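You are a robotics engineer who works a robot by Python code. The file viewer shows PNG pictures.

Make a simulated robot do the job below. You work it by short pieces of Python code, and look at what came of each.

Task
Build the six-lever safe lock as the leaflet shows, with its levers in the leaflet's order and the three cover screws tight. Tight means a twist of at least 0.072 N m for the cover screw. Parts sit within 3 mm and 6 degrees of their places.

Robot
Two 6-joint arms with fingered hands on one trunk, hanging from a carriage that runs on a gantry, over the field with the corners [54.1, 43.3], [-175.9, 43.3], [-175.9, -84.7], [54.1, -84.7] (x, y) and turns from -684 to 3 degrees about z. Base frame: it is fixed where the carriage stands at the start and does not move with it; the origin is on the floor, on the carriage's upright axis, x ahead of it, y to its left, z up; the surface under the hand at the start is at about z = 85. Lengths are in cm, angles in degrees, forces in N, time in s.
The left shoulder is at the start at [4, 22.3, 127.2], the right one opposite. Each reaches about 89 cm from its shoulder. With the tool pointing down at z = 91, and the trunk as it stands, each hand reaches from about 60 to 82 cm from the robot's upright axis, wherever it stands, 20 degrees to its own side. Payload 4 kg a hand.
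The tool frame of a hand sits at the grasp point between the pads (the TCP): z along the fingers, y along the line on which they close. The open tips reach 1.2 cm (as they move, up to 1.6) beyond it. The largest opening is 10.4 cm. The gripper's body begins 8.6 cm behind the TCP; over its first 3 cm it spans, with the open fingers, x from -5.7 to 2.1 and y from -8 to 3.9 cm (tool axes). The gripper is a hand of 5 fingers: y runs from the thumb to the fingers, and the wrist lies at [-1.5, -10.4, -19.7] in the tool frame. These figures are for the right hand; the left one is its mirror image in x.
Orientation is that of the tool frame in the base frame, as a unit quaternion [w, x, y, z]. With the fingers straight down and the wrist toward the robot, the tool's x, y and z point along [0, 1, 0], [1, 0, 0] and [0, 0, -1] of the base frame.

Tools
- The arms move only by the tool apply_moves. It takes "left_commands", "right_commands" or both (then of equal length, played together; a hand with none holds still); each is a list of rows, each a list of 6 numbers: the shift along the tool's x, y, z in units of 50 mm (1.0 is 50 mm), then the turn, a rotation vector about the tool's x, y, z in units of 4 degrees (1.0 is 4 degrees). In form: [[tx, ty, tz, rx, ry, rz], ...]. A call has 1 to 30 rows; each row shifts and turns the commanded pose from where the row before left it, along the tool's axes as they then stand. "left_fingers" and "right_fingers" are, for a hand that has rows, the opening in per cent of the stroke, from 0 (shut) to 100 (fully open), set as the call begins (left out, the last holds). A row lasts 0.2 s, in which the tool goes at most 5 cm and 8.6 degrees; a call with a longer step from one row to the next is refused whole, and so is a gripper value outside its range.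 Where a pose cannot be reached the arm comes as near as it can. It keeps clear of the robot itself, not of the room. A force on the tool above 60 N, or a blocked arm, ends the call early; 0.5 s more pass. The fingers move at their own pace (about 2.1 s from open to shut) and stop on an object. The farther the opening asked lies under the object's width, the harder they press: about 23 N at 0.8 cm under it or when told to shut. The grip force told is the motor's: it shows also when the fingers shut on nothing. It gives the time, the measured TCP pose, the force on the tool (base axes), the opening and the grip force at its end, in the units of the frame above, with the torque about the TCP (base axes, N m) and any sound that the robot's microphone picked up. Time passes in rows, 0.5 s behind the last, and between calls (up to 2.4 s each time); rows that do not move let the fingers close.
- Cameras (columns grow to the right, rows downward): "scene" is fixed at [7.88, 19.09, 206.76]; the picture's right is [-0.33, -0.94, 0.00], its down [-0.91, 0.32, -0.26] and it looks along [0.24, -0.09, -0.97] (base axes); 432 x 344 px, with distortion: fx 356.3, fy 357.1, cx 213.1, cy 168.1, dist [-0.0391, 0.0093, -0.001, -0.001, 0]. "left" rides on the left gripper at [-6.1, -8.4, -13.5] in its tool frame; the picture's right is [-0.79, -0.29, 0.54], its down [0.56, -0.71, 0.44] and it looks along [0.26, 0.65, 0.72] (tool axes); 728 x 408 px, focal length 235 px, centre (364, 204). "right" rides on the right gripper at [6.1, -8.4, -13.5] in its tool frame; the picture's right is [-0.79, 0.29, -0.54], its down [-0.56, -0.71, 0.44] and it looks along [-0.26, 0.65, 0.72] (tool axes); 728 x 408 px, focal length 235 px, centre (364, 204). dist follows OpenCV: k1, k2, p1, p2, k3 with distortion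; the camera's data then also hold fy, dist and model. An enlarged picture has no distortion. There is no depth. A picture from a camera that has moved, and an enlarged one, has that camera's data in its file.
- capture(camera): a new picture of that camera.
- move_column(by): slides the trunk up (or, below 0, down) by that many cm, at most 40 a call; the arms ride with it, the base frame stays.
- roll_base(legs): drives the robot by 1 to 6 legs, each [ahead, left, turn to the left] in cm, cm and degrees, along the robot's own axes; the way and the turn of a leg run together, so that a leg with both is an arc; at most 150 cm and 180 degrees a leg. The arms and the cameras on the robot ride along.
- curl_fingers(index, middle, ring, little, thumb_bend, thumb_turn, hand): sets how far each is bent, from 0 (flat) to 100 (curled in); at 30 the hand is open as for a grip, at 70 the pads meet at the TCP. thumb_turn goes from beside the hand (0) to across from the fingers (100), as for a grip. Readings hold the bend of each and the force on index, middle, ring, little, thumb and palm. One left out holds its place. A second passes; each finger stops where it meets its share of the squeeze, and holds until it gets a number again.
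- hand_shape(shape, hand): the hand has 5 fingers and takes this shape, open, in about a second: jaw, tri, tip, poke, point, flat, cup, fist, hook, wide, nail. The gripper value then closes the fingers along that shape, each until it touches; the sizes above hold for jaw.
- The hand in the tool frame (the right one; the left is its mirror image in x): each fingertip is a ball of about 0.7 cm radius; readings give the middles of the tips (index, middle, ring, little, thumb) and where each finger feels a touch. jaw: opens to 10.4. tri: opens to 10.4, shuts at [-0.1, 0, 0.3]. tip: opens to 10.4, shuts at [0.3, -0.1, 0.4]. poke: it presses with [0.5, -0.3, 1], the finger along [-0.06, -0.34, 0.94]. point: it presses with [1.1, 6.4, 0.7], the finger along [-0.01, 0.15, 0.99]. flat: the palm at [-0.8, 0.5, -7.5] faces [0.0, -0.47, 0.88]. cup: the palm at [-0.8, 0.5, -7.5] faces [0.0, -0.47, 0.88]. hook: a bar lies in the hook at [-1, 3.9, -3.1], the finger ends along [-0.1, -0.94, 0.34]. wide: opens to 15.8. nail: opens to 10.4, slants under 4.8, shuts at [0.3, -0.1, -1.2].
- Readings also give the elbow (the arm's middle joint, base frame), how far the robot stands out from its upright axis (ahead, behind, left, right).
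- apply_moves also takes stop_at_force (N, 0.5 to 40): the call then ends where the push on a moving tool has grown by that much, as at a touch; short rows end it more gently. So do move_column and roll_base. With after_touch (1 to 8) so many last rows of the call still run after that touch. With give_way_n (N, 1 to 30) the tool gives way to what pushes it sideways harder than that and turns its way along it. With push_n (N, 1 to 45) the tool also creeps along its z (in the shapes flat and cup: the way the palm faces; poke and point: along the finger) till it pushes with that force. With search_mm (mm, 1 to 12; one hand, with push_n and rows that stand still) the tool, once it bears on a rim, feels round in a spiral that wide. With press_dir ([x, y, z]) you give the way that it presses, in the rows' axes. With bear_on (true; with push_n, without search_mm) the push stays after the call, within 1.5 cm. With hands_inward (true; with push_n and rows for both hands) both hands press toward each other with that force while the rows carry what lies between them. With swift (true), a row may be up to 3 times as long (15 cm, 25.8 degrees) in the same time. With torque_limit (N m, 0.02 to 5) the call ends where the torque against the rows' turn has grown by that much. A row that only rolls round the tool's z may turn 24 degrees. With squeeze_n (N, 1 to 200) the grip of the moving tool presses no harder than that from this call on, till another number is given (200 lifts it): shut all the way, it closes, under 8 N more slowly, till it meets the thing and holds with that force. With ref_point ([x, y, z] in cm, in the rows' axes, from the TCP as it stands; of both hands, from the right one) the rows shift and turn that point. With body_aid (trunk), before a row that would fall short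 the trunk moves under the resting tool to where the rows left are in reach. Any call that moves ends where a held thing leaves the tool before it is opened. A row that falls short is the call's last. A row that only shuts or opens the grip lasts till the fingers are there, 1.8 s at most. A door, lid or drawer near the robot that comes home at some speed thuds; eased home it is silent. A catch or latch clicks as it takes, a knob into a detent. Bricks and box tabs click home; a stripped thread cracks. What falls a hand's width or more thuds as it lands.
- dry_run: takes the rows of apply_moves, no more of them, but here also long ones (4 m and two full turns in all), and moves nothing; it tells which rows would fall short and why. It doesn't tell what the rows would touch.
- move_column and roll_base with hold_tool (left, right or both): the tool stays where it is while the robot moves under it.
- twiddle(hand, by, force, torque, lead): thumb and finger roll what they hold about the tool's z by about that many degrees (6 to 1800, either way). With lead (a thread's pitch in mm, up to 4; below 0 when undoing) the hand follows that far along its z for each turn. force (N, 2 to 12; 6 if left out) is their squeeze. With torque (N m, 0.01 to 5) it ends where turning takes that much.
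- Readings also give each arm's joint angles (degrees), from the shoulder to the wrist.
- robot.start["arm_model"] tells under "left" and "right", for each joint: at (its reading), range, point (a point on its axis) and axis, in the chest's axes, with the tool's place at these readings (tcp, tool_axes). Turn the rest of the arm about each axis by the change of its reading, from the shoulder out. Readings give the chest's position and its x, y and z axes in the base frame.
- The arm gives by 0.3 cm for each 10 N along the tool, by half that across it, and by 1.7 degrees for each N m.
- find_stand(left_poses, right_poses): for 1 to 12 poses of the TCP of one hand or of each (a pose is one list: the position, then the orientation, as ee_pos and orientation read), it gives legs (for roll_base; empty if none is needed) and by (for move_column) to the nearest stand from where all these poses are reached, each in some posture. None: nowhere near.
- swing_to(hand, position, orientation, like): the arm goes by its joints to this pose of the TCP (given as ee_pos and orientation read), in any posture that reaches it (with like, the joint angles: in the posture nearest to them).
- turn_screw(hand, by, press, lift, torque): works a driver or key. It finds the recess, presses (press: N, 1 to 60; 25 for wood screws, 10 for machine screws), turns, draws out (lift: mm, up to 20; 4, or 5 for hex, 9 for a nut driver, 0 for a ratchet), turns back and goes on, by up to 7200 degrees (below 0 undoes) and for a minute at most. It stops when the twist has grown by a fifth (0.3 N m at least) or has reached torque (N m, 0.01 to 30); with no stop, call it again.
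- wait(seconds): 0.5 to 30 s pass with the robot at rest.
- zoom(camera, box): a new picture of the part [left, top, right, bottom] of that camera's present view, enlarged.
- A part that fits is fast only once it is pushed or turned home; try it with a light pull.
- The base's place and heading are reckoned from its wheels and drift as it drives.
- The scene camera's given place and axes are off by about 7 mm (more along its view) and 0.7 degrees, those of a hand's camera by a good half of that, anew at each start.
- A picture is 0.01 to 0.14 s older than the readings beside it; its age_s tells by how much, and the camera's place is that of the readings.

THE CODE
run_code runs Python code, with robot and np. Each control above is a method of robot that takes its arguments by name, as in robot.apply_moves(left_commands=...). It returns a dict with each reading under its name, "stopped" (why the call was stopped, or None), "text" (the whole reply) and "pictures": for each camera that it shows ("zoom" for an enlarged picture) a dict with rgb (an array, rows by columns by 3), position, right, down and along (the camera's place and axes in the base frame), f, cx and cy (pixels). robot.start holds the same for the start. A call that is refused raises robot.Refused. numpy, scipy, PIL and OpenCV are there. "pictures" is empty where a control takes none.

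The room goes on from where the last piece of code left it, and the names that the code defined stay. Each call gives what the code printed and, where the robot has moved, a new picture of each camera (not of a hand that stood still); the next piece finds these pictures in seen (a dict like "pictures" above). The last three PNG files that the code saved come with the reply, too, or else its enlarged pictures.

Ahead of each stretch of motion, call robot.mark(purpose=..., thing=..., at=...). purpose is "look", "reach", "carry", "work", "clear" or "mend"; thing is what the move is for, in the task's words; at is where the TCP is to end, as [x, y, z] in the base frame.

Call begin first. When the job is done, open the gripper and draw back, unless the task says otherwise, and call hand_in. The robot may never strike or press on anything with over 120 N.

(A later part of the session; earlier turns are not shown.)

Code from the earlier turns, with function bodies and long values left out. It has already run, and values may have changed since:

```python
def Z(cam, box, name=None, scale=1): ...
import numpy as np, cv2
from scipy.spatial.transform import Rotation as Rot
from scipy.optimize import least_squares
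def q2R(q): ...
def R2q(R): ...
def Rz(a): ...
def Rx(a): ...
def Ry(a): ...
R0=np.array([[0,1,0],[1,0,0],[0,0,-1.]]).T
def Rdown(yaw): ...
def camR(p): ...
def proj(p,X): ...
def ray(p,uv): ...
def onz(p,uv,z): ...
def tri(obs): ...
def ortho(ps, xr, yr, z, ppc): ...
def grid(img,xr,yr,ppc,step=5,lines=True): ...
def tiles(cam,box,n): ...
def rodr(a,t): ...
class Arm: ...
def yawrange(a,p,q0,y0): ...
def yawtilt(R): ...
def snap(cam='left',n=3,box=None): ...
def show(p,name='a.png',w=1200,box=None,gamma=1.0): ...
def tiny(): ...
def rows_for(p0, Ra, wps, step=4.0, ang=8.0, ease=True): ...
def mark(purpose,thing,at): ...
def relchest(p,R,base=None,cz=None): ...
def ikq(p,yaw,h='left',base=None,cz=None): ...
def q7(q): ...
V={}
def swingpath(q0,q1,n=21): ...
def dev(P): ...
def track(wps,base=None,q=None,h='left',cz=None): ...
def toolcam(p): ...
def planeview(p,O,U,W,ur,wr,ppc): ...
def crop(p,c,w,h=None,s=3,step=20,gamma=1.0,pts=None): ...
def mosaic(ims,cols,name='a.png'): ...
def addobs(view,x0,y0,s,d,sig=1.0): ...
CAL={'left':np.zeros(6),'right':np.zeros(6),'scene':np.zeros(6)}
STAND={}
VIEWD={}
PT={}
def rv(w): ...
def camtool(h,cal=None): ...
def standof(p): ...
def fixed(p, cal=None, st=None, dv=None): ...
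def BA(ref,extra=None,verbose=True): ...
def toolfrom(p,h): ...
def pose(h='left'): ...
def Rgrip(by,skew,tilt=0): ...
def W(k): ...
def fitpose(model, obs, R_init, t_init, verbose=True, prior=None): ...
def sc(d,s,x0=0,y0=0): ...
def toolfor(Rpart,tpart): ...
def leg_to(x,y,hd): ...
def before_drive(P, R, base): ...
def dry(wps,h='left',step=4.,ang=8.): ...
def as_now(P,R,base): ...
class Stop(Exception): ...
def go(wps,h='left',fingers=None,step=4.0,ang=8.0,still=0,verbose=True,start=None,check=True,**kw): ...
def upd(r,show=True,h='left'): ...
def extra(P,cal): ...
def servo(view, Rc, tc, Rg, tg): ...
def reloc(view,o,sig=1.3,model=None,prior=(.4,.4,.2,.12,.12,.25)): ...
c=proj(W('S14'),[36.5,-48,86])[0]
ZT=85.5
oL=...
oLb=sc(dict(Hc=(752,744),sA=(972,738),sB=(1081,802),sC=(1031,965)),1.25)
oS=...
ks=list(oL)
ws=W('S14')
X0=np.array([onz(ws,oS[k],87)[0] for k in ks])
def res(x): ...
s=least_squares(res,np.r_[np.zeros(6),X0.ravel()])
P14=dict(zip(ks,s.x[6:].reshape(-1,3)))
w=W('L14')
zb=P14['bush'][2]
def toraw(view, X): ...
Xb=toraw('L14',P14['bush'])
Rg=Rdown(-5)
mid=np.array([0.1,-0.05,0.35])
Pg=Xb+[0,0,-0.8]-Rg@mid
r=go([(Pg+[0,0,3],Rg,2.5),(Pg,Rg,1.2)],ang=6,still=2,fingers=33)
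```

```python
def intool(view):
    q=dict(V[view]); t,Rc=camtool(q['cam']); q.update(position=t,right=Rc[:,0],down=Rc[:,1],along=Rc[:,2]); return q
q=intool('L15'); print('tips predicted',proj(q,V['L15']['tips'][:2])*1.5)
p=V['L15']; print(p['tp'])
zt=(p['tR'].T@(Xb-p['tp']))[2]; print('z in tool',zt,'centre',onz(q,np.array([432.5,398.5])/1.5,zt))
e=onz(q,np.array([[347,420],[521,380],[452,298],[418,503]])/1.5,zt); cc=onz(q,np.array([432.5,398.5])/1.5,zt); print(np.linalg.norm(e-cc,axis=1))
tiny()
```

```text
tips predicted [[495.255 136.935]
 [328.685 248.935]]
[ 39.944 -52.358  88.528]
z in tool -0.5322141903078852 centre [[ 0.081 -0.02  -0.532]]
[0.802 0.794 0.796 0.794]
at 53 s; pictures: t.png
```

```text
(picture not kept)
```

```python
r=upd(robot.apply_moves(left_commands=[[0]*6],left_fingers=0,squeeze_n=10)); print(r['left_fingertips'],r['left_finger forces'])
p0,R_=pose()
baseL=[-15.5,-15.5,-25]
Rk=Rdown(15); Pk=np.array([29.86,-1.51,87.8+3.15])-Rk@np.array([0.1,0,0])
P1,R1=before_drive(Pk+[0,0,5.6],Rk,baseL); print(P1,yawtilt(R1),ikq(Pk+[0,0,5.6],15,base=baseL))
mark('carry','bush',Pk)
r=go([(p0+[0,0,2],R_,1.2),(P1,R1,2.5)],ang=6)
V['L16']=snap('left',6,[310,225,431,293]); V['L16']['stand']=4
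show(V['L16'],'a.png',1092,gamma=0.6)
```

```text
t=54.2 stop=None pos=[39.87, -52.3, 88.64] ypr=[-5.1  0.2 -0.3] F=[-0.03, 0.03, 0.06] open=0.93 grip=7.2
  | left_touch: [[-0.18, 0.64, 0.33], [0.71, 0.63, 0.38], -, -, [-0.01, -0.74, 0.26]]
[[-0.55, 0.9, 0.43], [0.95, 1.07, 0.44], [2.62, -0.72, -5.69], [4.24, -0.8, -6.42], [-0.04, -1.26, 0.27]] [2.7, 2.9, 0.1, 0.2, 5.4, 0.0]
[ 33.903 -52.233  96.55 ] [15.7  0.   0. ] (array([-19.136,  -4.049, 112.869, -28.174, -65.217,  43.09 ]), 0.0006067128961556934, 18.950622604285222)
t=56.0 stop=None pos=[33.8, -52.22, 96.73] ypr=[15.8  0.2 -0.1] F=[-0.4, -0.5, -0.3] open=0.9 grip=6.4
  | left_touch: [[-0.24, 0.56, 0.4], [0.56, 0.68, 0.36], -, -, [0.09, -0.73, 0.29]]
at 56 s; pictures: scene, left, a.png
```

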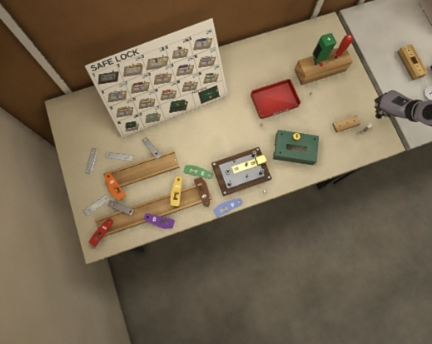

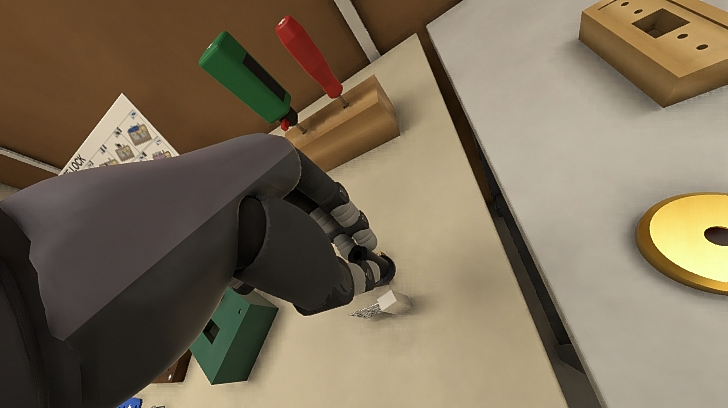

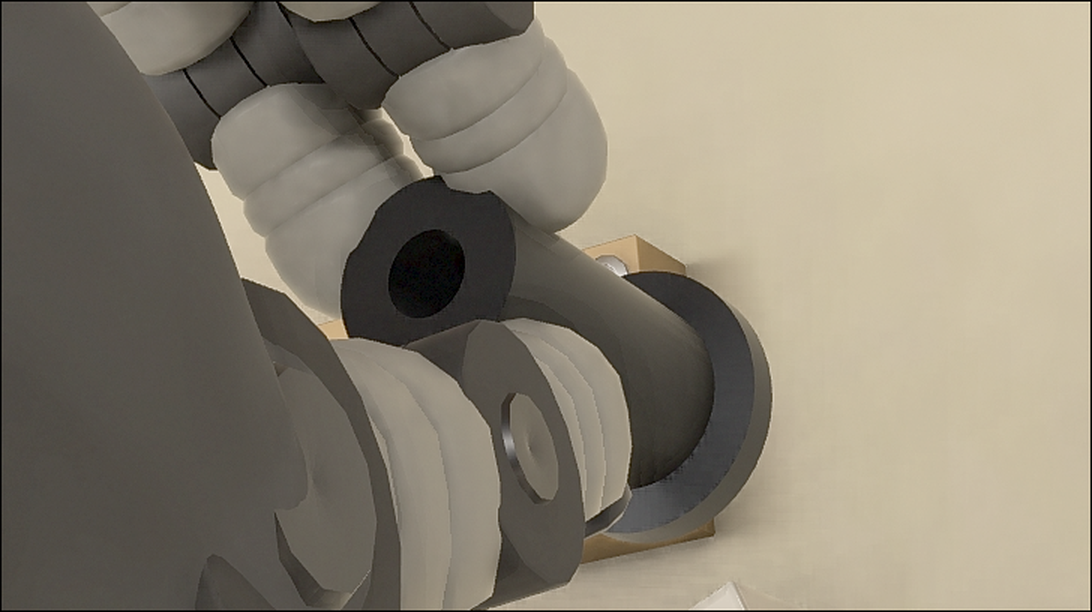

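```python
lib10=r'''
def circ(r,z,c=(0,0),n=180):
    a=np.linspace(0,2*np.pi,n+1); return np.c_[c[0]+r*np.cos(a),c[1]+r*np.sin(a),np.full(n+1,z)]
def d2poly(P,uv):
    A=P[:-1][None]; D=(P[1:]-P[:-1])[None]; U=np.atleast_2d(uv)[:,None]
    t=np.clip(((U-A)*D).sum(-1)/np.maximum((D*D).sum(-1),1e-12),0,1); E=U-(A+t[...,None]*D); n=np.linalg.norm(E,axis=-1); i=n.argmin(1); k=np.arange(len(i))
    sg=np.sign(D[0,i,0]*E[k,i,1]-D[0,i,1]*E[k,i,0]); return n[k,i]*sg
def curveres(model,obs,R,t):
    r=[]
    for p,o,sg in obs:
        for k,uv in o.items():
            M=np.asarray(model[k],float); uv=np.asarray(uv,float)
            if M.ndim==1: r.append((proj(p,R@M+t)[0]-uv)/sg)
            else: r.append(d2poly(proj(p,M@R.T+t),uv)/sg)
    return np.concatenate(r)
def fitc(model,obs,R0_,t0,prior=(3,3,3,20,20,20),verbose=True,loss='linear'):
    def res(x): return np.r_[curveres(model,obs,rv(x[3:])@R0_,t0+x[:3]),x/np.array(prior)]
    s=least_squares(res,np.zeros(6),loss=loss); R=rv(s.x[3:])@R0_; t=t0+s.x[:3]
    if verbose: print('t',t,'ypr',Rot.from_matrix(R).as_euler('ZYX',degrees=True),'rms %.2f max %.1f'%(np.sqrt(np.mean(s.fun[:-6]**2)),np.abs(s.fun[:-6]).max()),'sd',np.sqrt(np.diag(np.linalg.pinv(s.jac.T@s.jac))).round(2))
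    return R,t
def S(d,s,x0=0,y0=0): return {k:np.asarray(v,float)/s+[x0,y0] for k,v in d.items()}
'''
open('lib10.py','w').write(lib10); exec(lib10)
def bushmodel(rf,hf,H=3.58): return dict(c=(0,0,H),top=circ(0.797,H),ft=circ(rf,hf),fb=circ(rf,0),tb=circ(0.797,hf))
o15=S(dict(c=(432.5,398.5),top=[(347,420),(521,380),(452,298),(418,503)],ft=[(660,377),(700,388),(740,425),(757,490),(745,560)],fb=[(778,500),(768,455),(768,555)],tb=[(720,497),(705,555),(660,593)]),1.5)
w=W('L15')
s=least_squares(lambda x:curveres(bushmodel(x[3],x[4],x[5]),[(w,o15,1.5)],np.eye(3),x[:3]),[39.9,-52.3,85.5,1.15,0.3,3.58]); print(s.x,np.abs(s.fun).max())
BUSH=bushmodel(*s.x[3:])
o16=S(dict(c=(426,274),top=[(341,290),(352,245),(400,188),(515,250),(508,295),(348,335)],ft=[(660,271),(710,288),(745,335),(755,390),(740,460),(700,510),(640,533)],fb=[(772,400),(762,460),(730,510),(680,538)],tb=[(714,385),(700,440),(665,480)]),1.5)
w=W('L16')
Rb,tb=fitc(BUSH,[(w,o16,1.5)],np.eye(3),w['tp']+[0,0,-3.05],prior=(3,3,0.08,20,20,1))
GR=w['tR'].T@Rb; Gt=w['tR'].T@(tb-w['tp']); print('in tool',Gt,GR[:,2])
r=upd(robot.roll_base(legs=[leg_to(*baseL)])); print(r['robot x, y, heading'])
V['L17']=snap('left',5,[290,215,510,408]); V['L17']['stand']=5
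w=W('L17'); LK=['piv','stump','key','sq','PF','PN','PL','cFL','cFR','cNL','cNR','wFL','wFR','wNR','g1','g2']
def view(k,name='a.png',s=1.2,gamma=0.8,pts=None):
    w=W(k); h_,w_=w['rgb'].shape[:2]
    crop(w,(w_/2,h_/2),w_,h_,s=s,step=0,gamma=gamma,pts=proj(w,pts if pts is not None else [PT[k] for k in LK])).save(name)
view('L17')
```

```text
[ 39.962 -52.249  85.349   1.143   0.369   3.666] 0.8088235992685098
t [ 33.517 -52.094  93.647] ypr [0.075 2.77  0.873] rms 0.87 max 1.9 sd [0.02 0.02 0.05 0.31 0.32 1.  ]
in tool [ 0.217 -0.281  3.036] [-0.029  0.043 -0.999]
t=59.1 stop=None pos=[30.11, -1.96, 96.59] ypr=[15.3  0.1 -0.1] F=[-0.4, -0.2, 0.3] open=0.89 grip=6.5
  | left_touch: [[-0.29, 0.52, 0.43], [0.63, 0.67, 0.31], -, -, [-0.07, -0.75, 0.34]]
[-15.18, -16.32, -25.0]
at 59 s; pictures: scene, right, left, a.png
```

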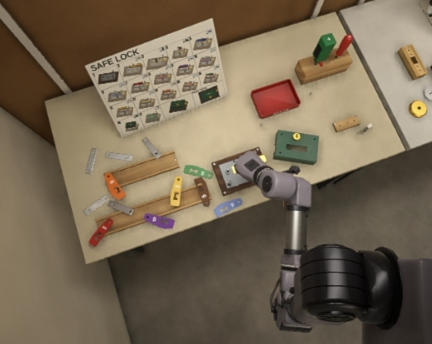

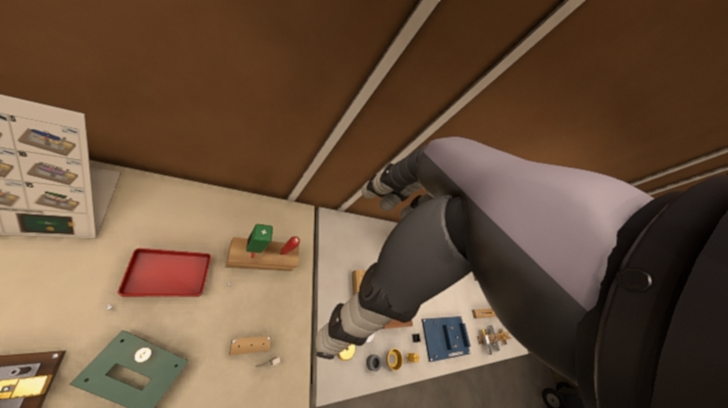

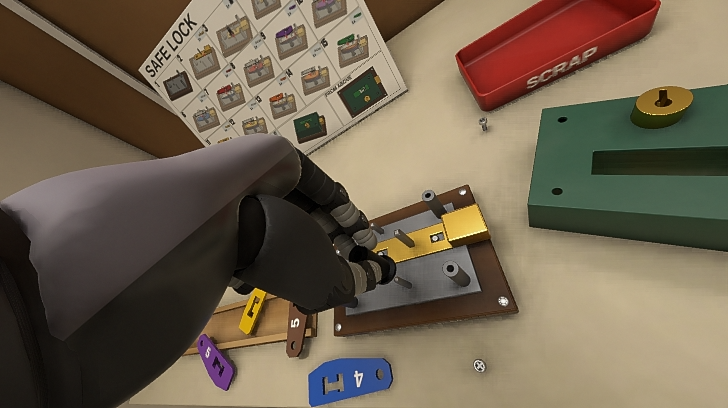

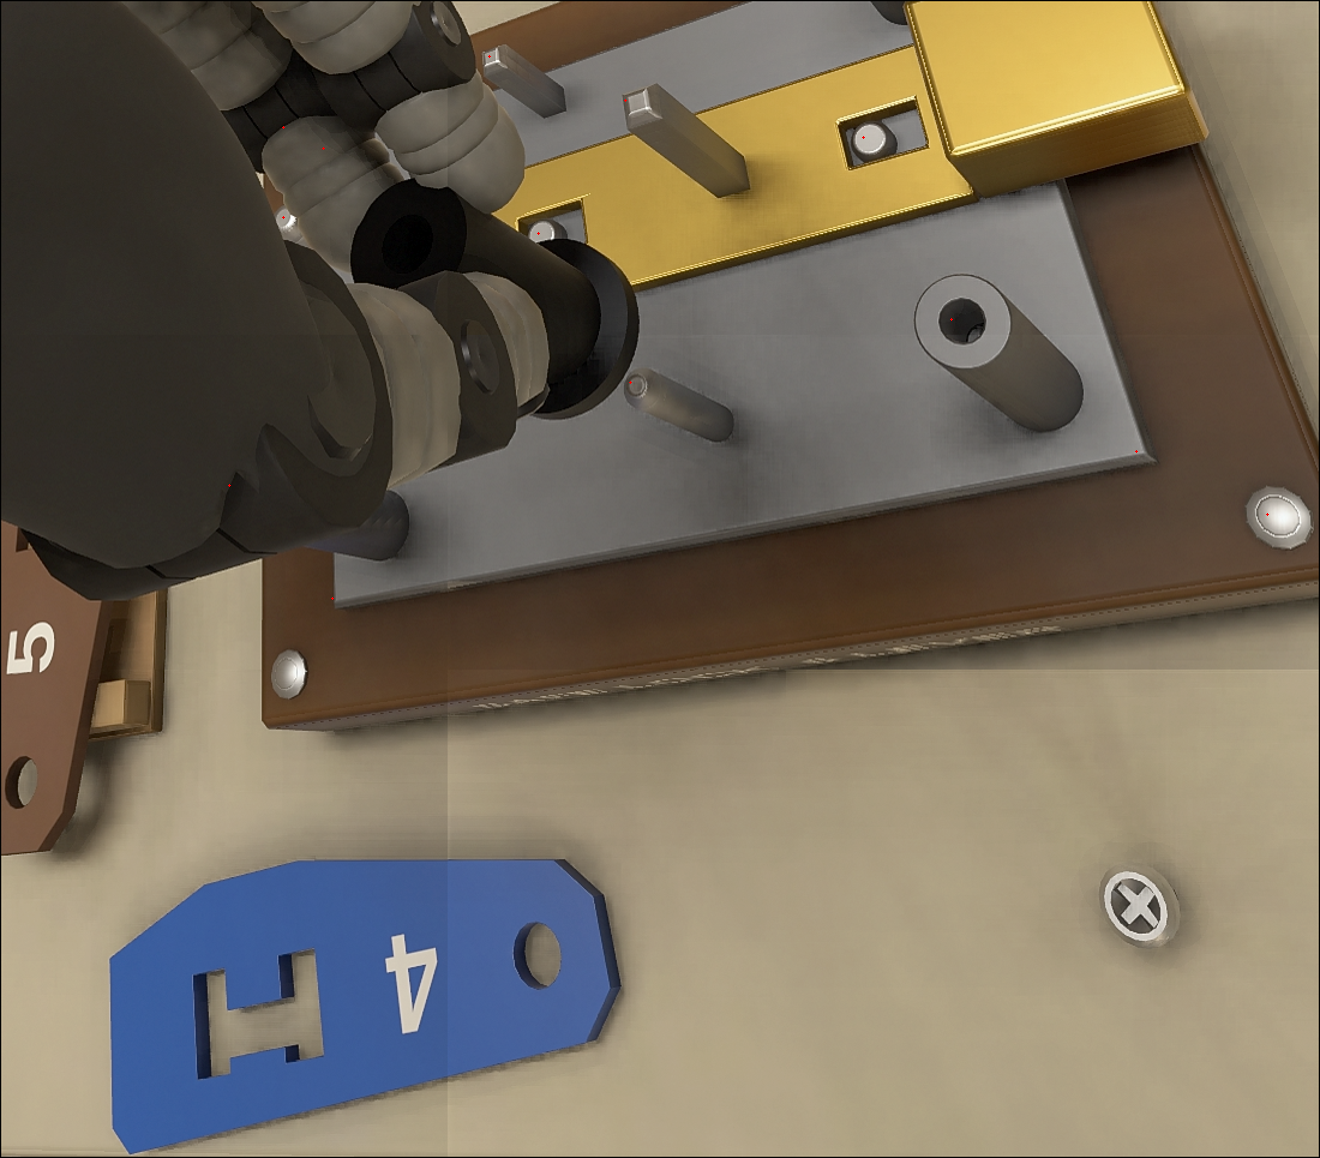

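```python
addobs('L17',0,0,1.2,dict(stump=(639,103),sq=(492,57),g2=(869,137),PN=(962,320),key=(636,385),cNR=(1144,455),cNL=(335,602),wNR=(1276,516),wNL=(287,673),scr1=(1136,906)),1.2)
s=BA(1,extra,verbose=False)
print({k:PT[k] for k in ('piv','stump','key','sq','scr1')},STAND[5],VIEWD['L17'],CAL['left'])
V['L17b']=snap('left',6,[310,225,431,293]); V['L17b'].update(stand=5,same='L17')
show(V['L17b'],'a.png',1092,gamma=0.5)
V['L17c']=snap('left',6,[295,345,416,408]); V['L17c'].update(stand=5,same='L17')
xr=(19,27); yr=(1,15)
grid(ortho(W('L17c'),xr,yr,85.9,85),xr,yr,85,1).save('b.png')
```

```text
{'piv': array([33.655,  4.066, 91.859]), 'stump': array([33.659, -2.668, 91.791]), 'key': array([29.86 , -1.496, 90.751]), 'sq': array([36.349,  0.673, 90.127]), 'scr1': array([23.169, -5.668, 87.088])} [ 0.03   0.128 -0.048] [ 0.001  0.003 -0.029 -0.03   0.004 -0.006] [-0.176  0.353  0.047  0.078 -0.132 -0.266]
at 59 s; pictures: a.png, b.png
```

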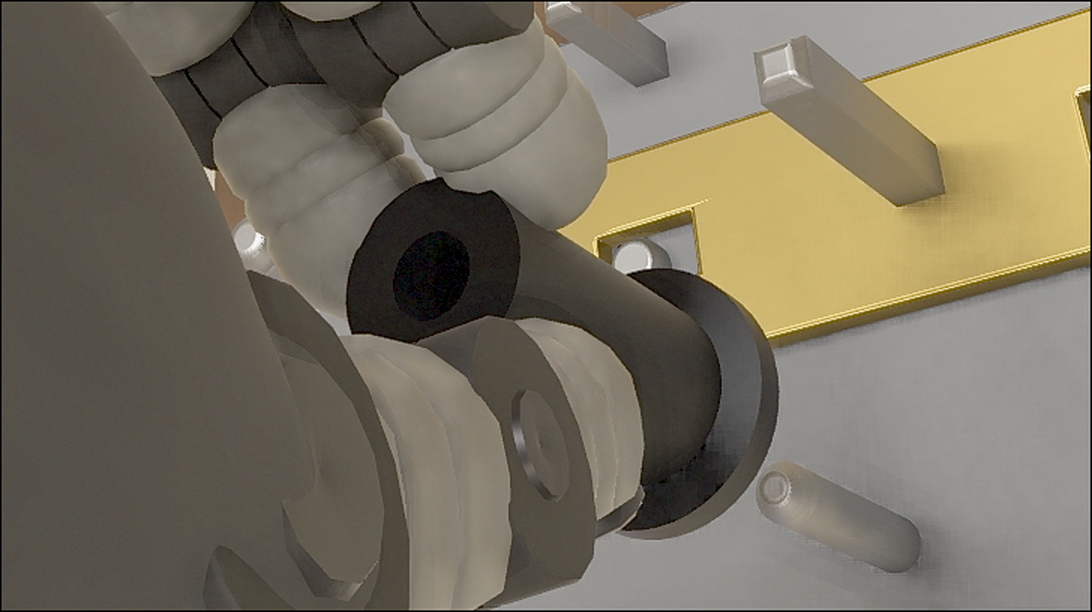

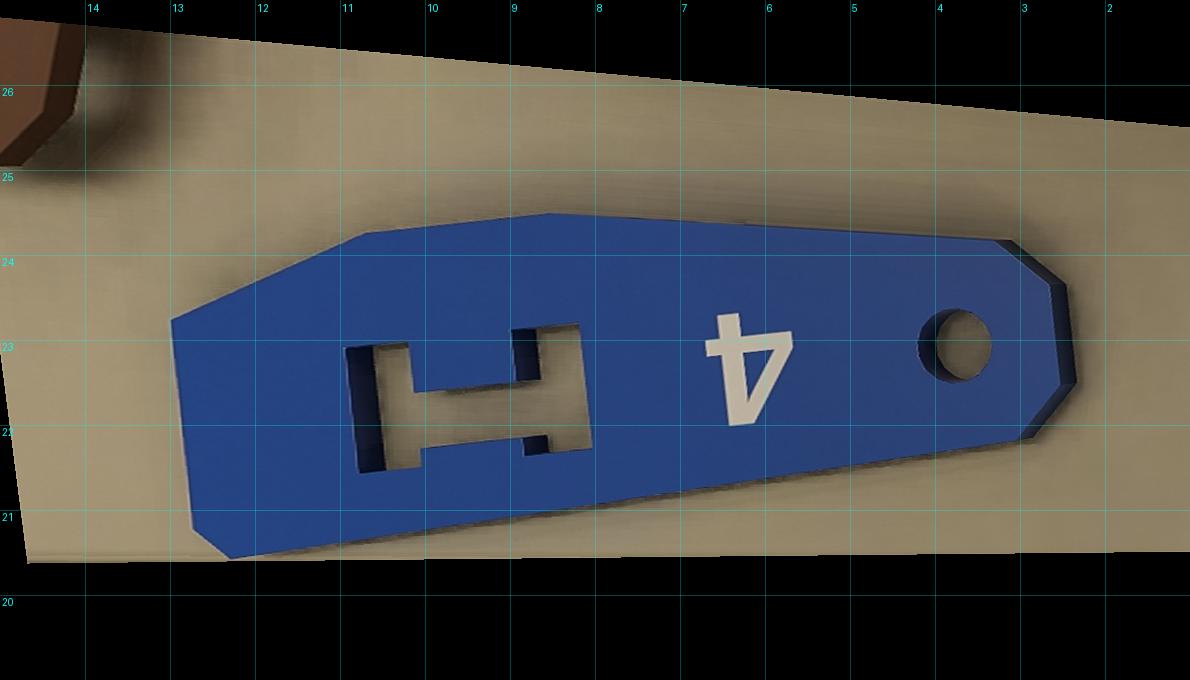

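```python
o17=S(dict(c=(431,275.5),top=[(346,295),(357,247),(405,190),(520,255),(513,300),(352,333)],ft=[(665,268),(715,286),(750,335),(761,390),(746,458),(706,508),(645,530)],fb=[(778,395),(768,458),(736,507),(680,537)],tb=[(721,385),(707,438),(670,478)]),1.5)
w=W('L17b')
Rb,tb=fitc(BUSH,[(w,o17,1.5)],np.eye(3),w['tp']+[0,0,-3.15],prior=(3,3,0.05,20,20,1))
print('in tool',w['tR'].T@(tb-w['tp']))
kx=np.array([PT['key'][0],PT['key'][1],87.8])
P2,R2=servo('L17b',Rb,tb,np.eye(3),kx+[0,0,3.35]); print(P2-V['L17']['tp'],yawtilt(R2))
r=go([(P2,R2,0.8)],ang=2,still=2)
V['L18']=snap('left',6,[330,225,500,350]); V['L18']['stand']=5
view('L18',s=1.25,gamma=0.55)
```

```text
t [29.934 -1.74  93.471] ypr [-0.01   2.374  0.537] rms 0.82 max 1.9 sd [0.02 0.02 0.04 0.28 0.3  1.  ]
in tool [ 0.198 -0.227  3.136]
[-0.205  0.275 -2.311] [15.203 -2.149 -1.079]
t=60.2 stop=None pos=[29.81, -1.77, 94.3] ypr=[15.2 -1.6 -1.4] F=[0.31, 0.13, -0.17] open=0.89 grip=7.1
  | left_touch: [[-0.28, 0.51, 0.46], [0.61, 0.68, 0.25], -, -, [-0.04, -0.72, 0.37]]
at 60 s; pictures: scene, left, a.png
```

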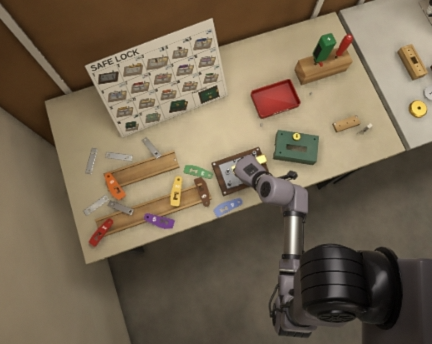

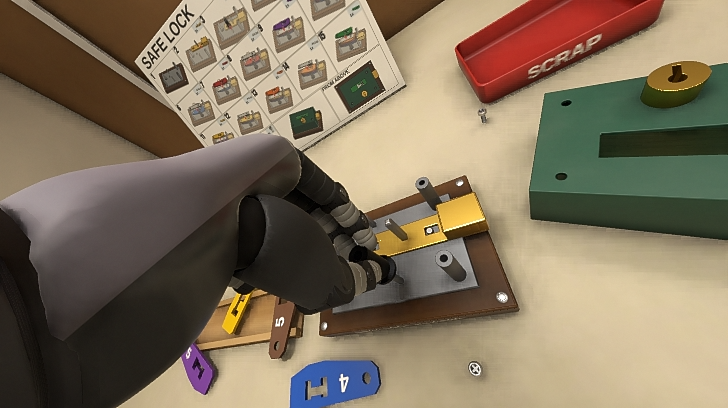

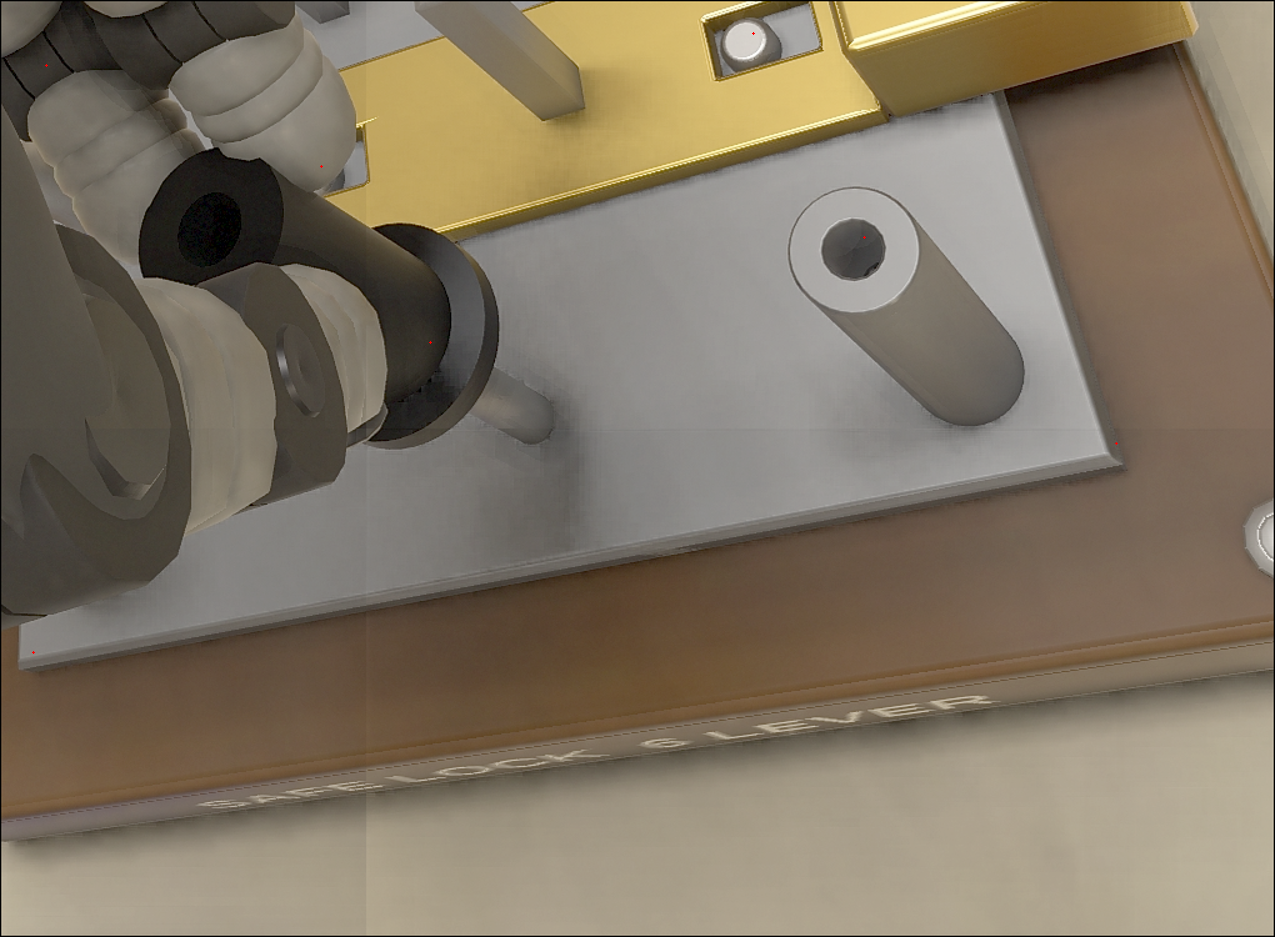

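```python
w=W('L17b'); GR=w['tR'].T@Rb; Gt=w['tR'].T@(tb-w['tp'])
reloc('L18',sc(dict(g2=(744,41),PN=(853,249),cNR=(1109,456),cNL=(20,662)),1.25))
w=W('L18'); Rc=w['tR']@GR; tc=w['tp']+w['tR']@Gt; print(tc-kx,Rc[:,2])
P3,R3=servo('L18',Rc,tc,Rc,kx); print(P3-V['L18']['tp'])
r=go([(P3+[0,0,3.15],R3,0.25),(P3+[0,0,2.4],R3,0.25),(P3+[0,0,-0.2],R3,0.45)],stop_at_force=3)
V['L19']=snap('left',6,[330,225,451,293]); V['L19']['stand']=5
view('L19',s=1.5,gamma=0.55)
```

```text
reloc L18 [ 0.134 -0.092 -0.153 -0.007 -0.011  0.022] px [0.5 0.3 0.5 0.2]
[-0.005 -0.045  3.422] [0.004 0.004 1.   ]
[ 0.004  0.046 -3.421]
t=63.2 stop=stopped in row 11 (left hand): the force on the tool changed by as much as was asked; the commanded pose now lies on the row's line, as far along as the tool got pos=[29.91, -1.73, 90.85] ypr=[15.2 -1.6 -1.4] F=[-0.7, -0.1, -0.1] open=0.97 grip=9.1
  | left_touch: [[-0.37, 0.54, 0.32], [0.62, 0.68, 0.26], -, -, [-0.03, -0.64, 0.22]]
  | stopped in row 11 (left hand): the force on the tool changed by as much as was asked; the commanded pose now lies on the row's line, as far along as the tool got
at 63 s; pictures: scene, left, a.png
```

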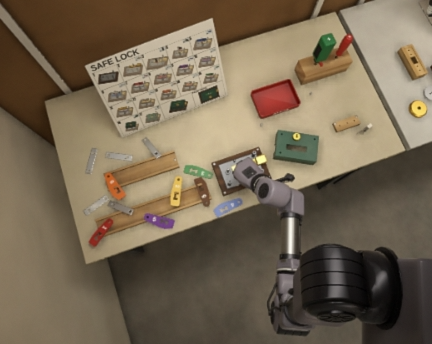

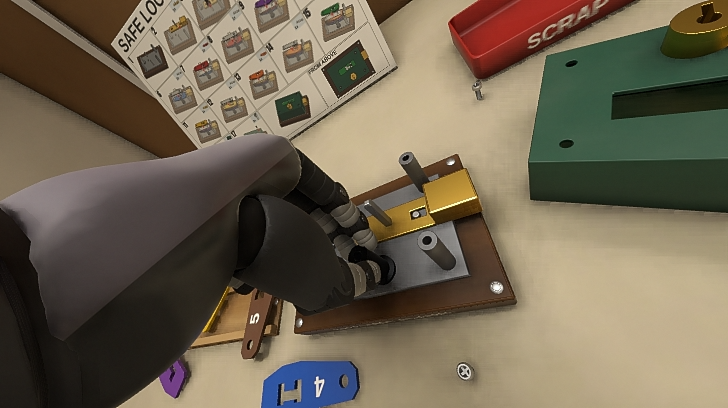

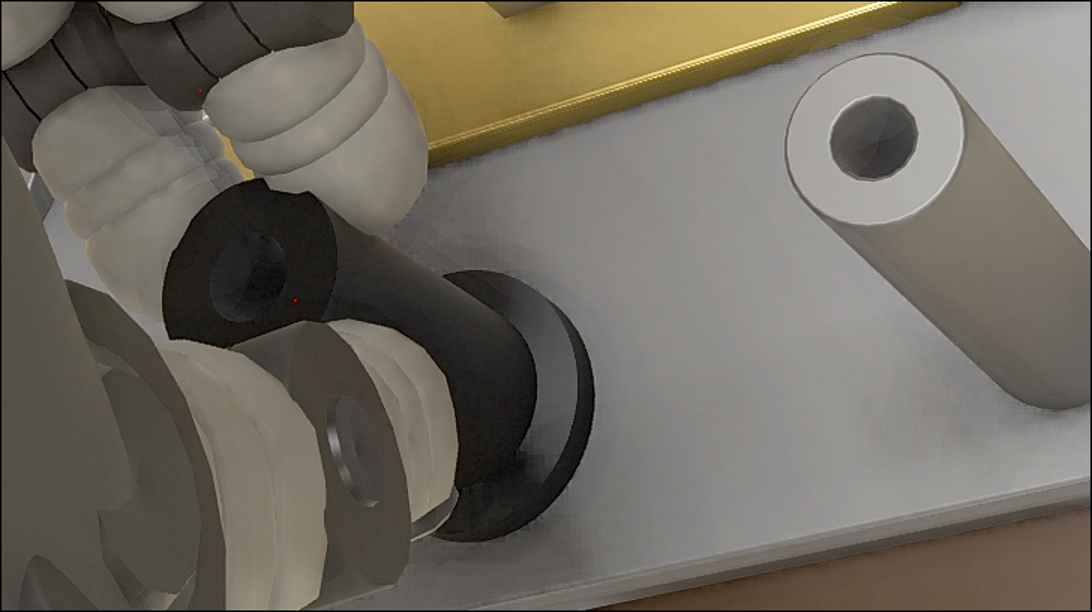

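```python
p0,R_=pose()
mark('clear','bush',p0+[0,0,6])
r=upd(robot.apply_moves(left_commands=[[0]*6],left_fingers=24))
r=go([(p0+[0,0,2],R_,1.2),(p0+[0,0,6],Rdown(5),3)])
V['L20']=snap('left',6,[330,200,500,330]); V['L20']['stand']=5
view('L20',s=1.1,gamma=0.7)
V['L20b']=snap('left',6,[170,0,340,100]); show(V['L20b'],'b.png',1300)
```

```text
t=64.8 stop=None pos=[29.93, -1.72, 90.85] ypr=[15.2 -1.6 -1.4] F=[-0.23, -0.29, 0.14] open=2.69 grip=0.1
t=66.0 stop=None pos=[29.77, -1.46, 96.84] ypr=[ 5.  -0.3 -0. ] F=[-0.8, 0.0, -0.4] open=2.71 grip=0.0
at 66 s; pictures: scene, left, a.png, b.png
```

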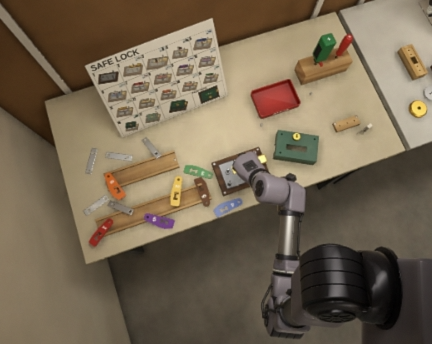

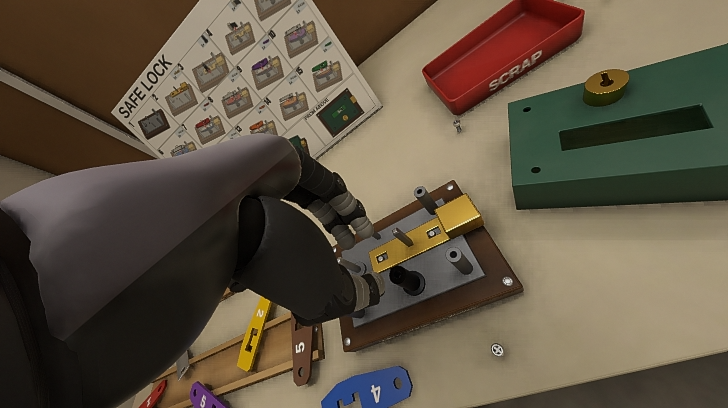

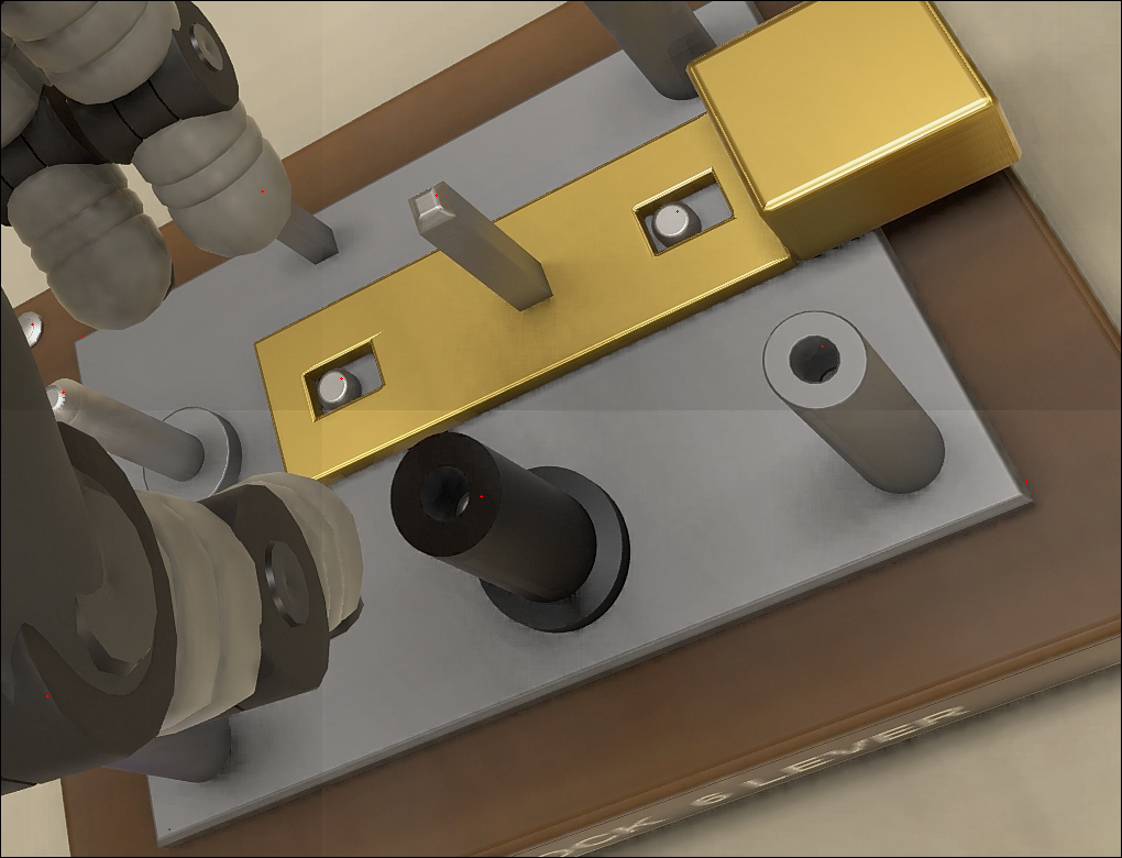

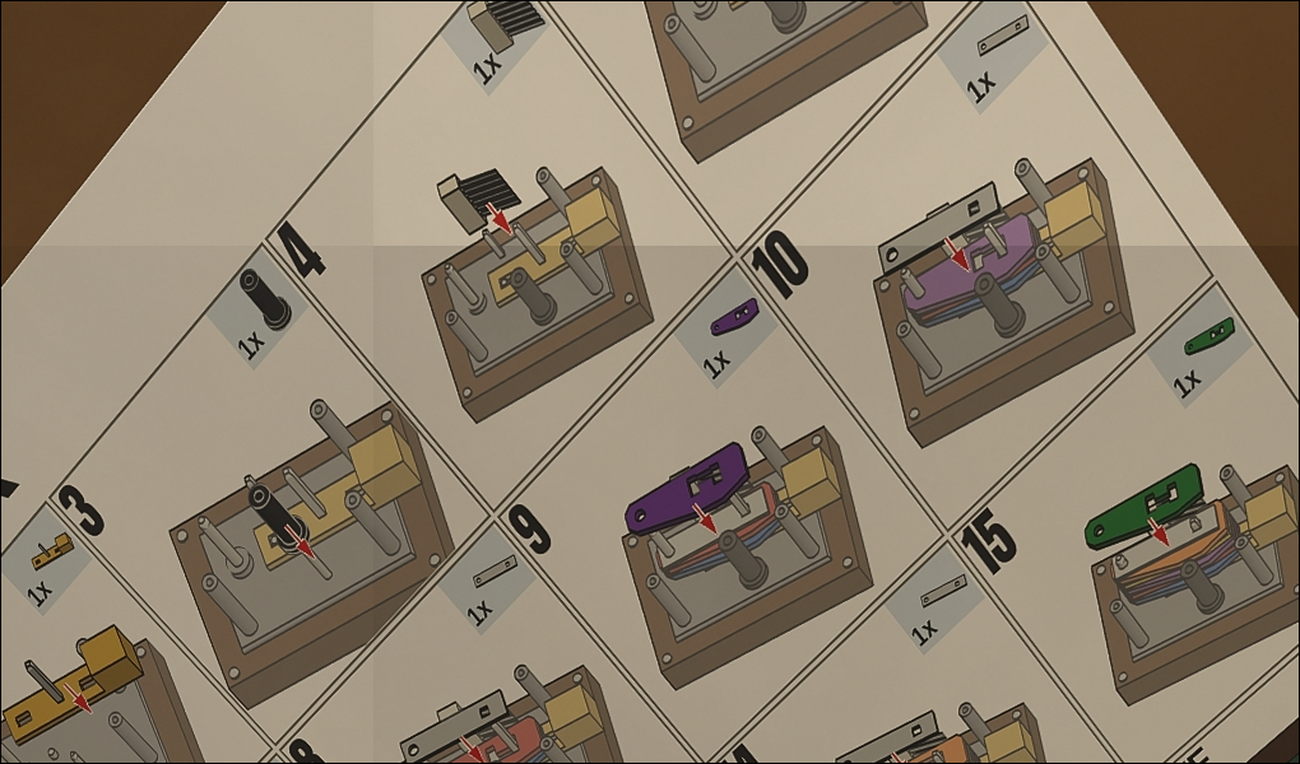

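```python
crop(V['L20b'],(420,220),220,220,s=5,step=0).save('a.png')
Xs=np.mean([P14[k] for k in ('sA','sB','sC','sD')],0); print(Xs)
baseS=[-14,-64,-25]
for bs in ([-14,-64,-25],[-17,-62,-25],[-18,-58,-25]):
    print(bs,relchest(Xs,R0,bs)[0],ikq(Xs+[0,0,-0.5],-143,base=bs),ikq(Xs+[0,0,8],-143,base=bs))
print(ikq([36.35,0.67,91],16,base=baseL),ikq([36.35,0.67,97],16,base=baseL))
```

```text
[ 32.225 -49.685  89.239]
[-14, -64, -25] [ 35.844  32.509 -58.911] (array([   8.799,   17.831,   77.72 ,   49.796, -106.001, -117.922]), 0.001606819257529166, 8.99892254974236) (array([   5.918,   23.776,   96.179,   60.788, -114.426, -103.711]), 0.0018368869708398755, 0.5742415215855345)
[-17, -62, -25] [ 39.408  31.965 -58.911] (array([  16.038,   15.422,   68.642,   46.203, -105.526, -120.467]), 0.0015964692043838554, 9.474336437558208) (array([  12.817,   20.037,   88.421,   55.947, -115.   , -106.559]), 0.5360039450366867, 0.0)
[-18, -58, -25] [ 42.005  28.762 -58.911] (array([  20.496,   10.995,   63.709,   41.801, -104.509, -120.254]), 0.0015681798557462413, 10.49128448646131) (array([  17.271,   14.154,   84.264,   49.759, -115.   , -107.093]), 0.9545919780135691, 0.0)
(array([-10.845,   5.017,  95.096, -23.058, -58.06 ,  50.907]), 0.0007789633830065663, 28.017321834699935) (array([-11.133,   5.919, 106.827, -20.152, -68.781,  46.41 ]), 0.0005614398390745042, 28.9188803837767)
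at 66 s; pictures: a.png
```

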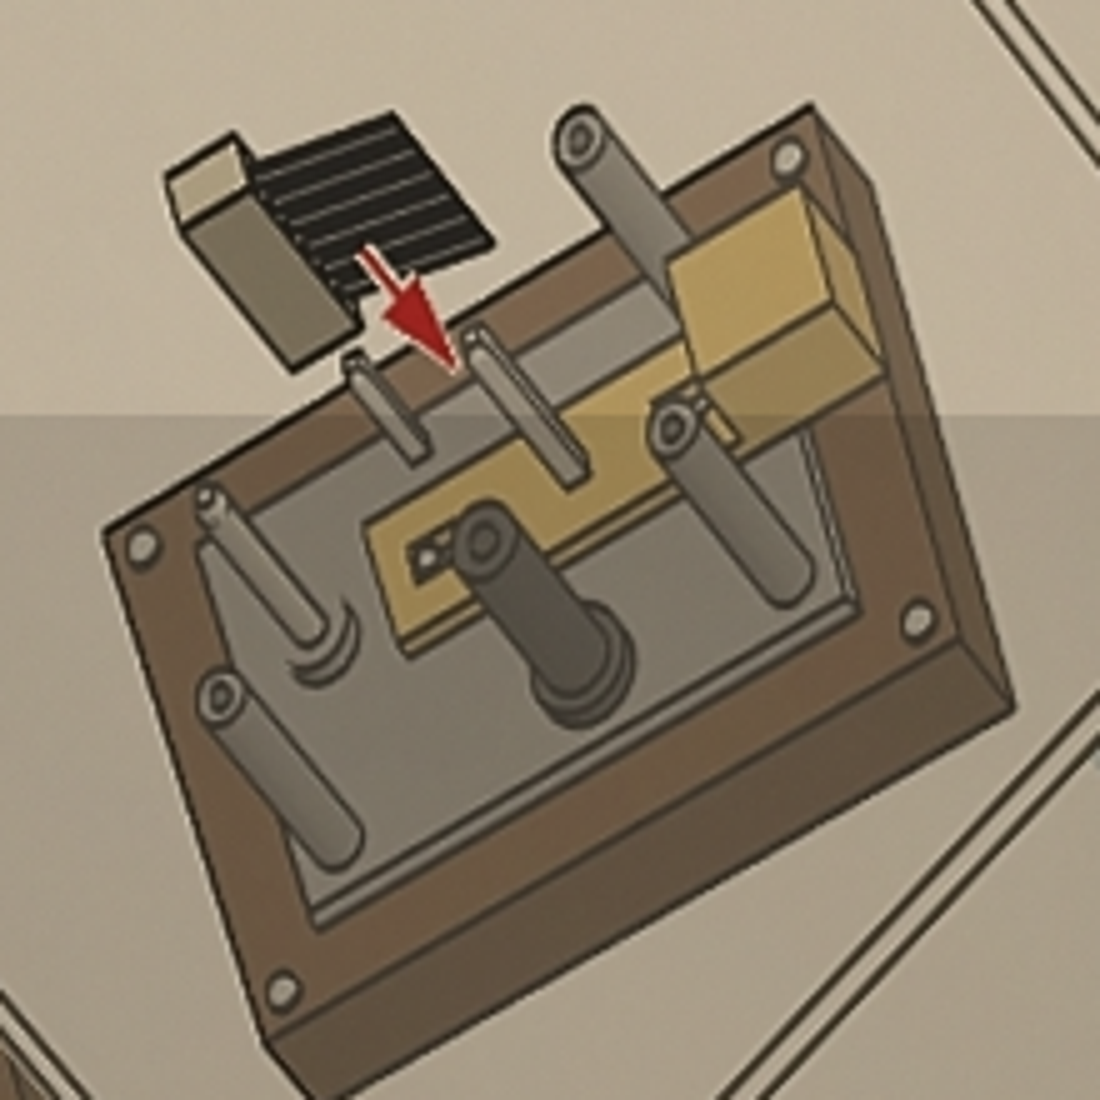

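```python
import glob
fs=sorted(glob.glob('*.png')); print(len(fs),fs[:5],fs[-12:])
PT['bushtop']=np.array([29.86,-1.5,87.8+3.63])
o=dict(wFL=(142,547),wFR=(789,159),wNR=(918,621),wNL=(283,990),PF=(579,137),PN=(673,428),PL=(221,698),piv=(208,496),sq=(354,360),stump=(475,335),bushtop=(484,541),cNL=(316,911),cNR=(846,599))
def dlt(o):
    X=np.array([PT[k] for k in o])-[33,0,88]; U=np.array(list(o.values()))/500.
    A=[];b=[]
    for x,u in zip(X,U):
        A.append(np.r_[x,1,0,0,0,0,-u[0]*x]); b.append(u[0]); A.append(np.r_[0,0,0,0,x,1,-u[1]*x]); b.append(u[1])
    m=np.linalg.lstsq(np.array(A),np.array(b),rcond=None)[0]; M=np.r_[m,1].reshape(3,4)
    f=lambda X:(lambda h:h[:,:2]/h[:,2:]*500)(np.c_[np.atleast_2d(X)-[33,0,88],np.ones(len(np.atleast_2d(X)))]@M.T)
    print('dlt res',np.linalg.norm(f([PT[k] for k in o])-U*500,axis=1).round(1)); return f
f=dlt(o)
ob=np.array([(167,178),(234,133),(252,188),(184,231),(292,371),(362,327)])
def blk(x,dx): 
    a,b,h=0.58,0.88,3.73
    return np.array([[a,b,h],[a,-b,h],[-a,-b,h],[-a,b,h],[-a,b,0],[-a,-b,0]])+[PT['sq'][0]+dx,PT['sq'][1]+x[0],x[1]]
for dx in (-0.1,0,0.1):
    s=least_squares(lambda x:(f(blk(x,dx))-ob).ravel(),[0,91]); print(dx,s.x,np.abs(s.fun).max())
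p=Z('scene',[175,22,215,54],'a.png',2.5)
```

```text
4 ['a.png', 'b.png', 'c.png', 't.png'] ['a.png', 'b.png', 'c.png', 't.png']
dlt res [2.  1.  1.7 2.  1.9 1.1 2.6 1.9 2.8 3.7 2.2 2.4 1. ]
-0.1 [-0.005 91.333] 3.0933869305494
0 [ 0.031 91.24 ] 3.097367514490827
0.1 [ 0.067 91.146] 3.101347665792531
at 66 s; pictures: a.png
```

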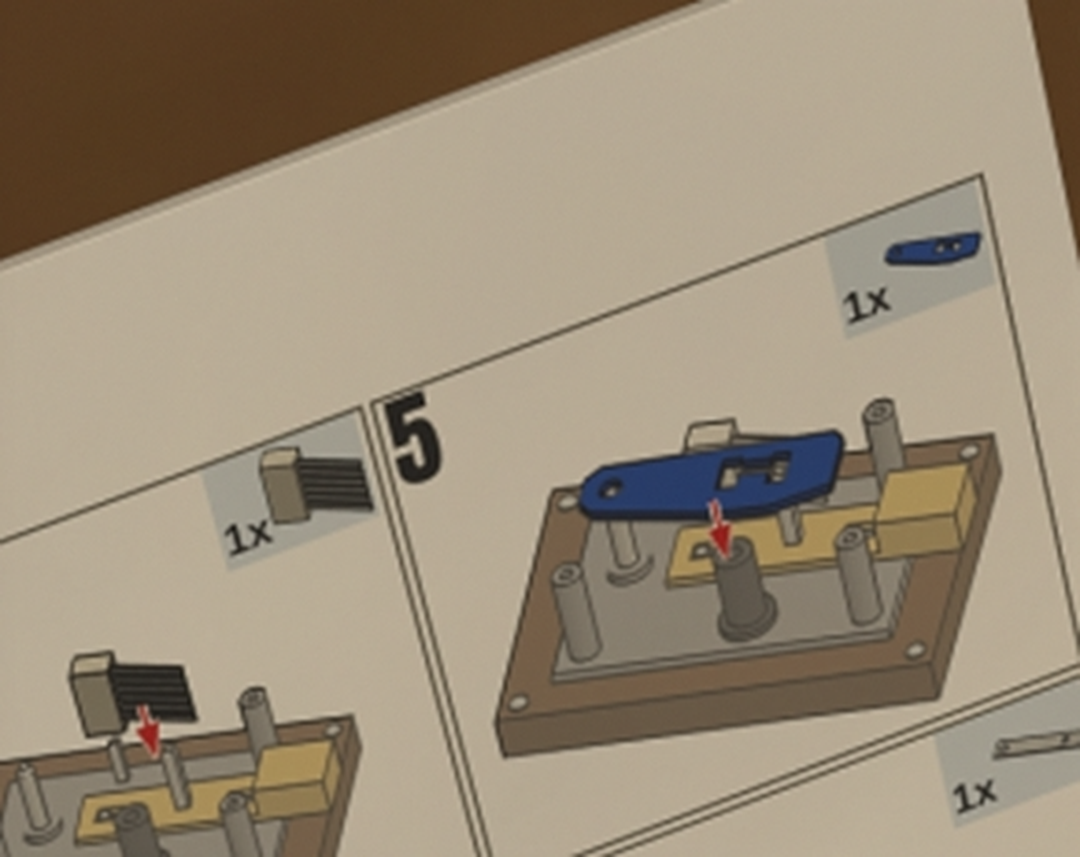

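```python
baseS=[-16.7,-53.3,-35]
mark('reach','spring pack',Xs+[0,0,-0.5])
r=upd(robot.roll_base(legs=[leg_to(*baseS)])); print(r['robot x, y, heading'])
upd(robot.hand_shape(shape='tip',hand='left'),False)
ys=-158.7+15
p0,R_=pose(); y0=yawtilt(R_)[0]
Pa=Xs+[0,0,3.2]
r=go([(p0*0.5+Pa*0.5+[0,0,0.5],Rdown((y0+ys)/2)),(Pa,Rdown(ys))],fingers=30,still=2)
print(r['left_fingertips'],r['left_joint angles'])
V['L21']=snap('left',6,[330,205,500,330]); V['L21']['stand']=6
view('L21',s=1.25,gamma=0.8,pts=[P14[k] for k in P14])
```

```text
t=68.6 stop=None pos=[30.17, -46.59, 96.81] ypr=[-4.8 -0.4 -0.1] F=[-0.3, -1.1, 0.4] open=2.71 grip=0.1
[-16.73, -53.06, -34.8]
t=74.5 stop=None pos=[32.28, -49.53, 92.39] ypr=[-143.6   -0.2    0.1] F=[-0.09, -0.07, -0.04] open=3.17 grip=0.1
[[-0.69, 2.24, 0.39], [1.0, -0.36, -4.67], [2.56, -0.74, -5.57], [4.18, -1.06, -6.17], [-0.04, -2.42, 0.32]] [8.3, 19.4, 0.0, 85.5, 55.3, -105.3, -104.0]
at 75 s; pictures: scene, right, left, a.png
```

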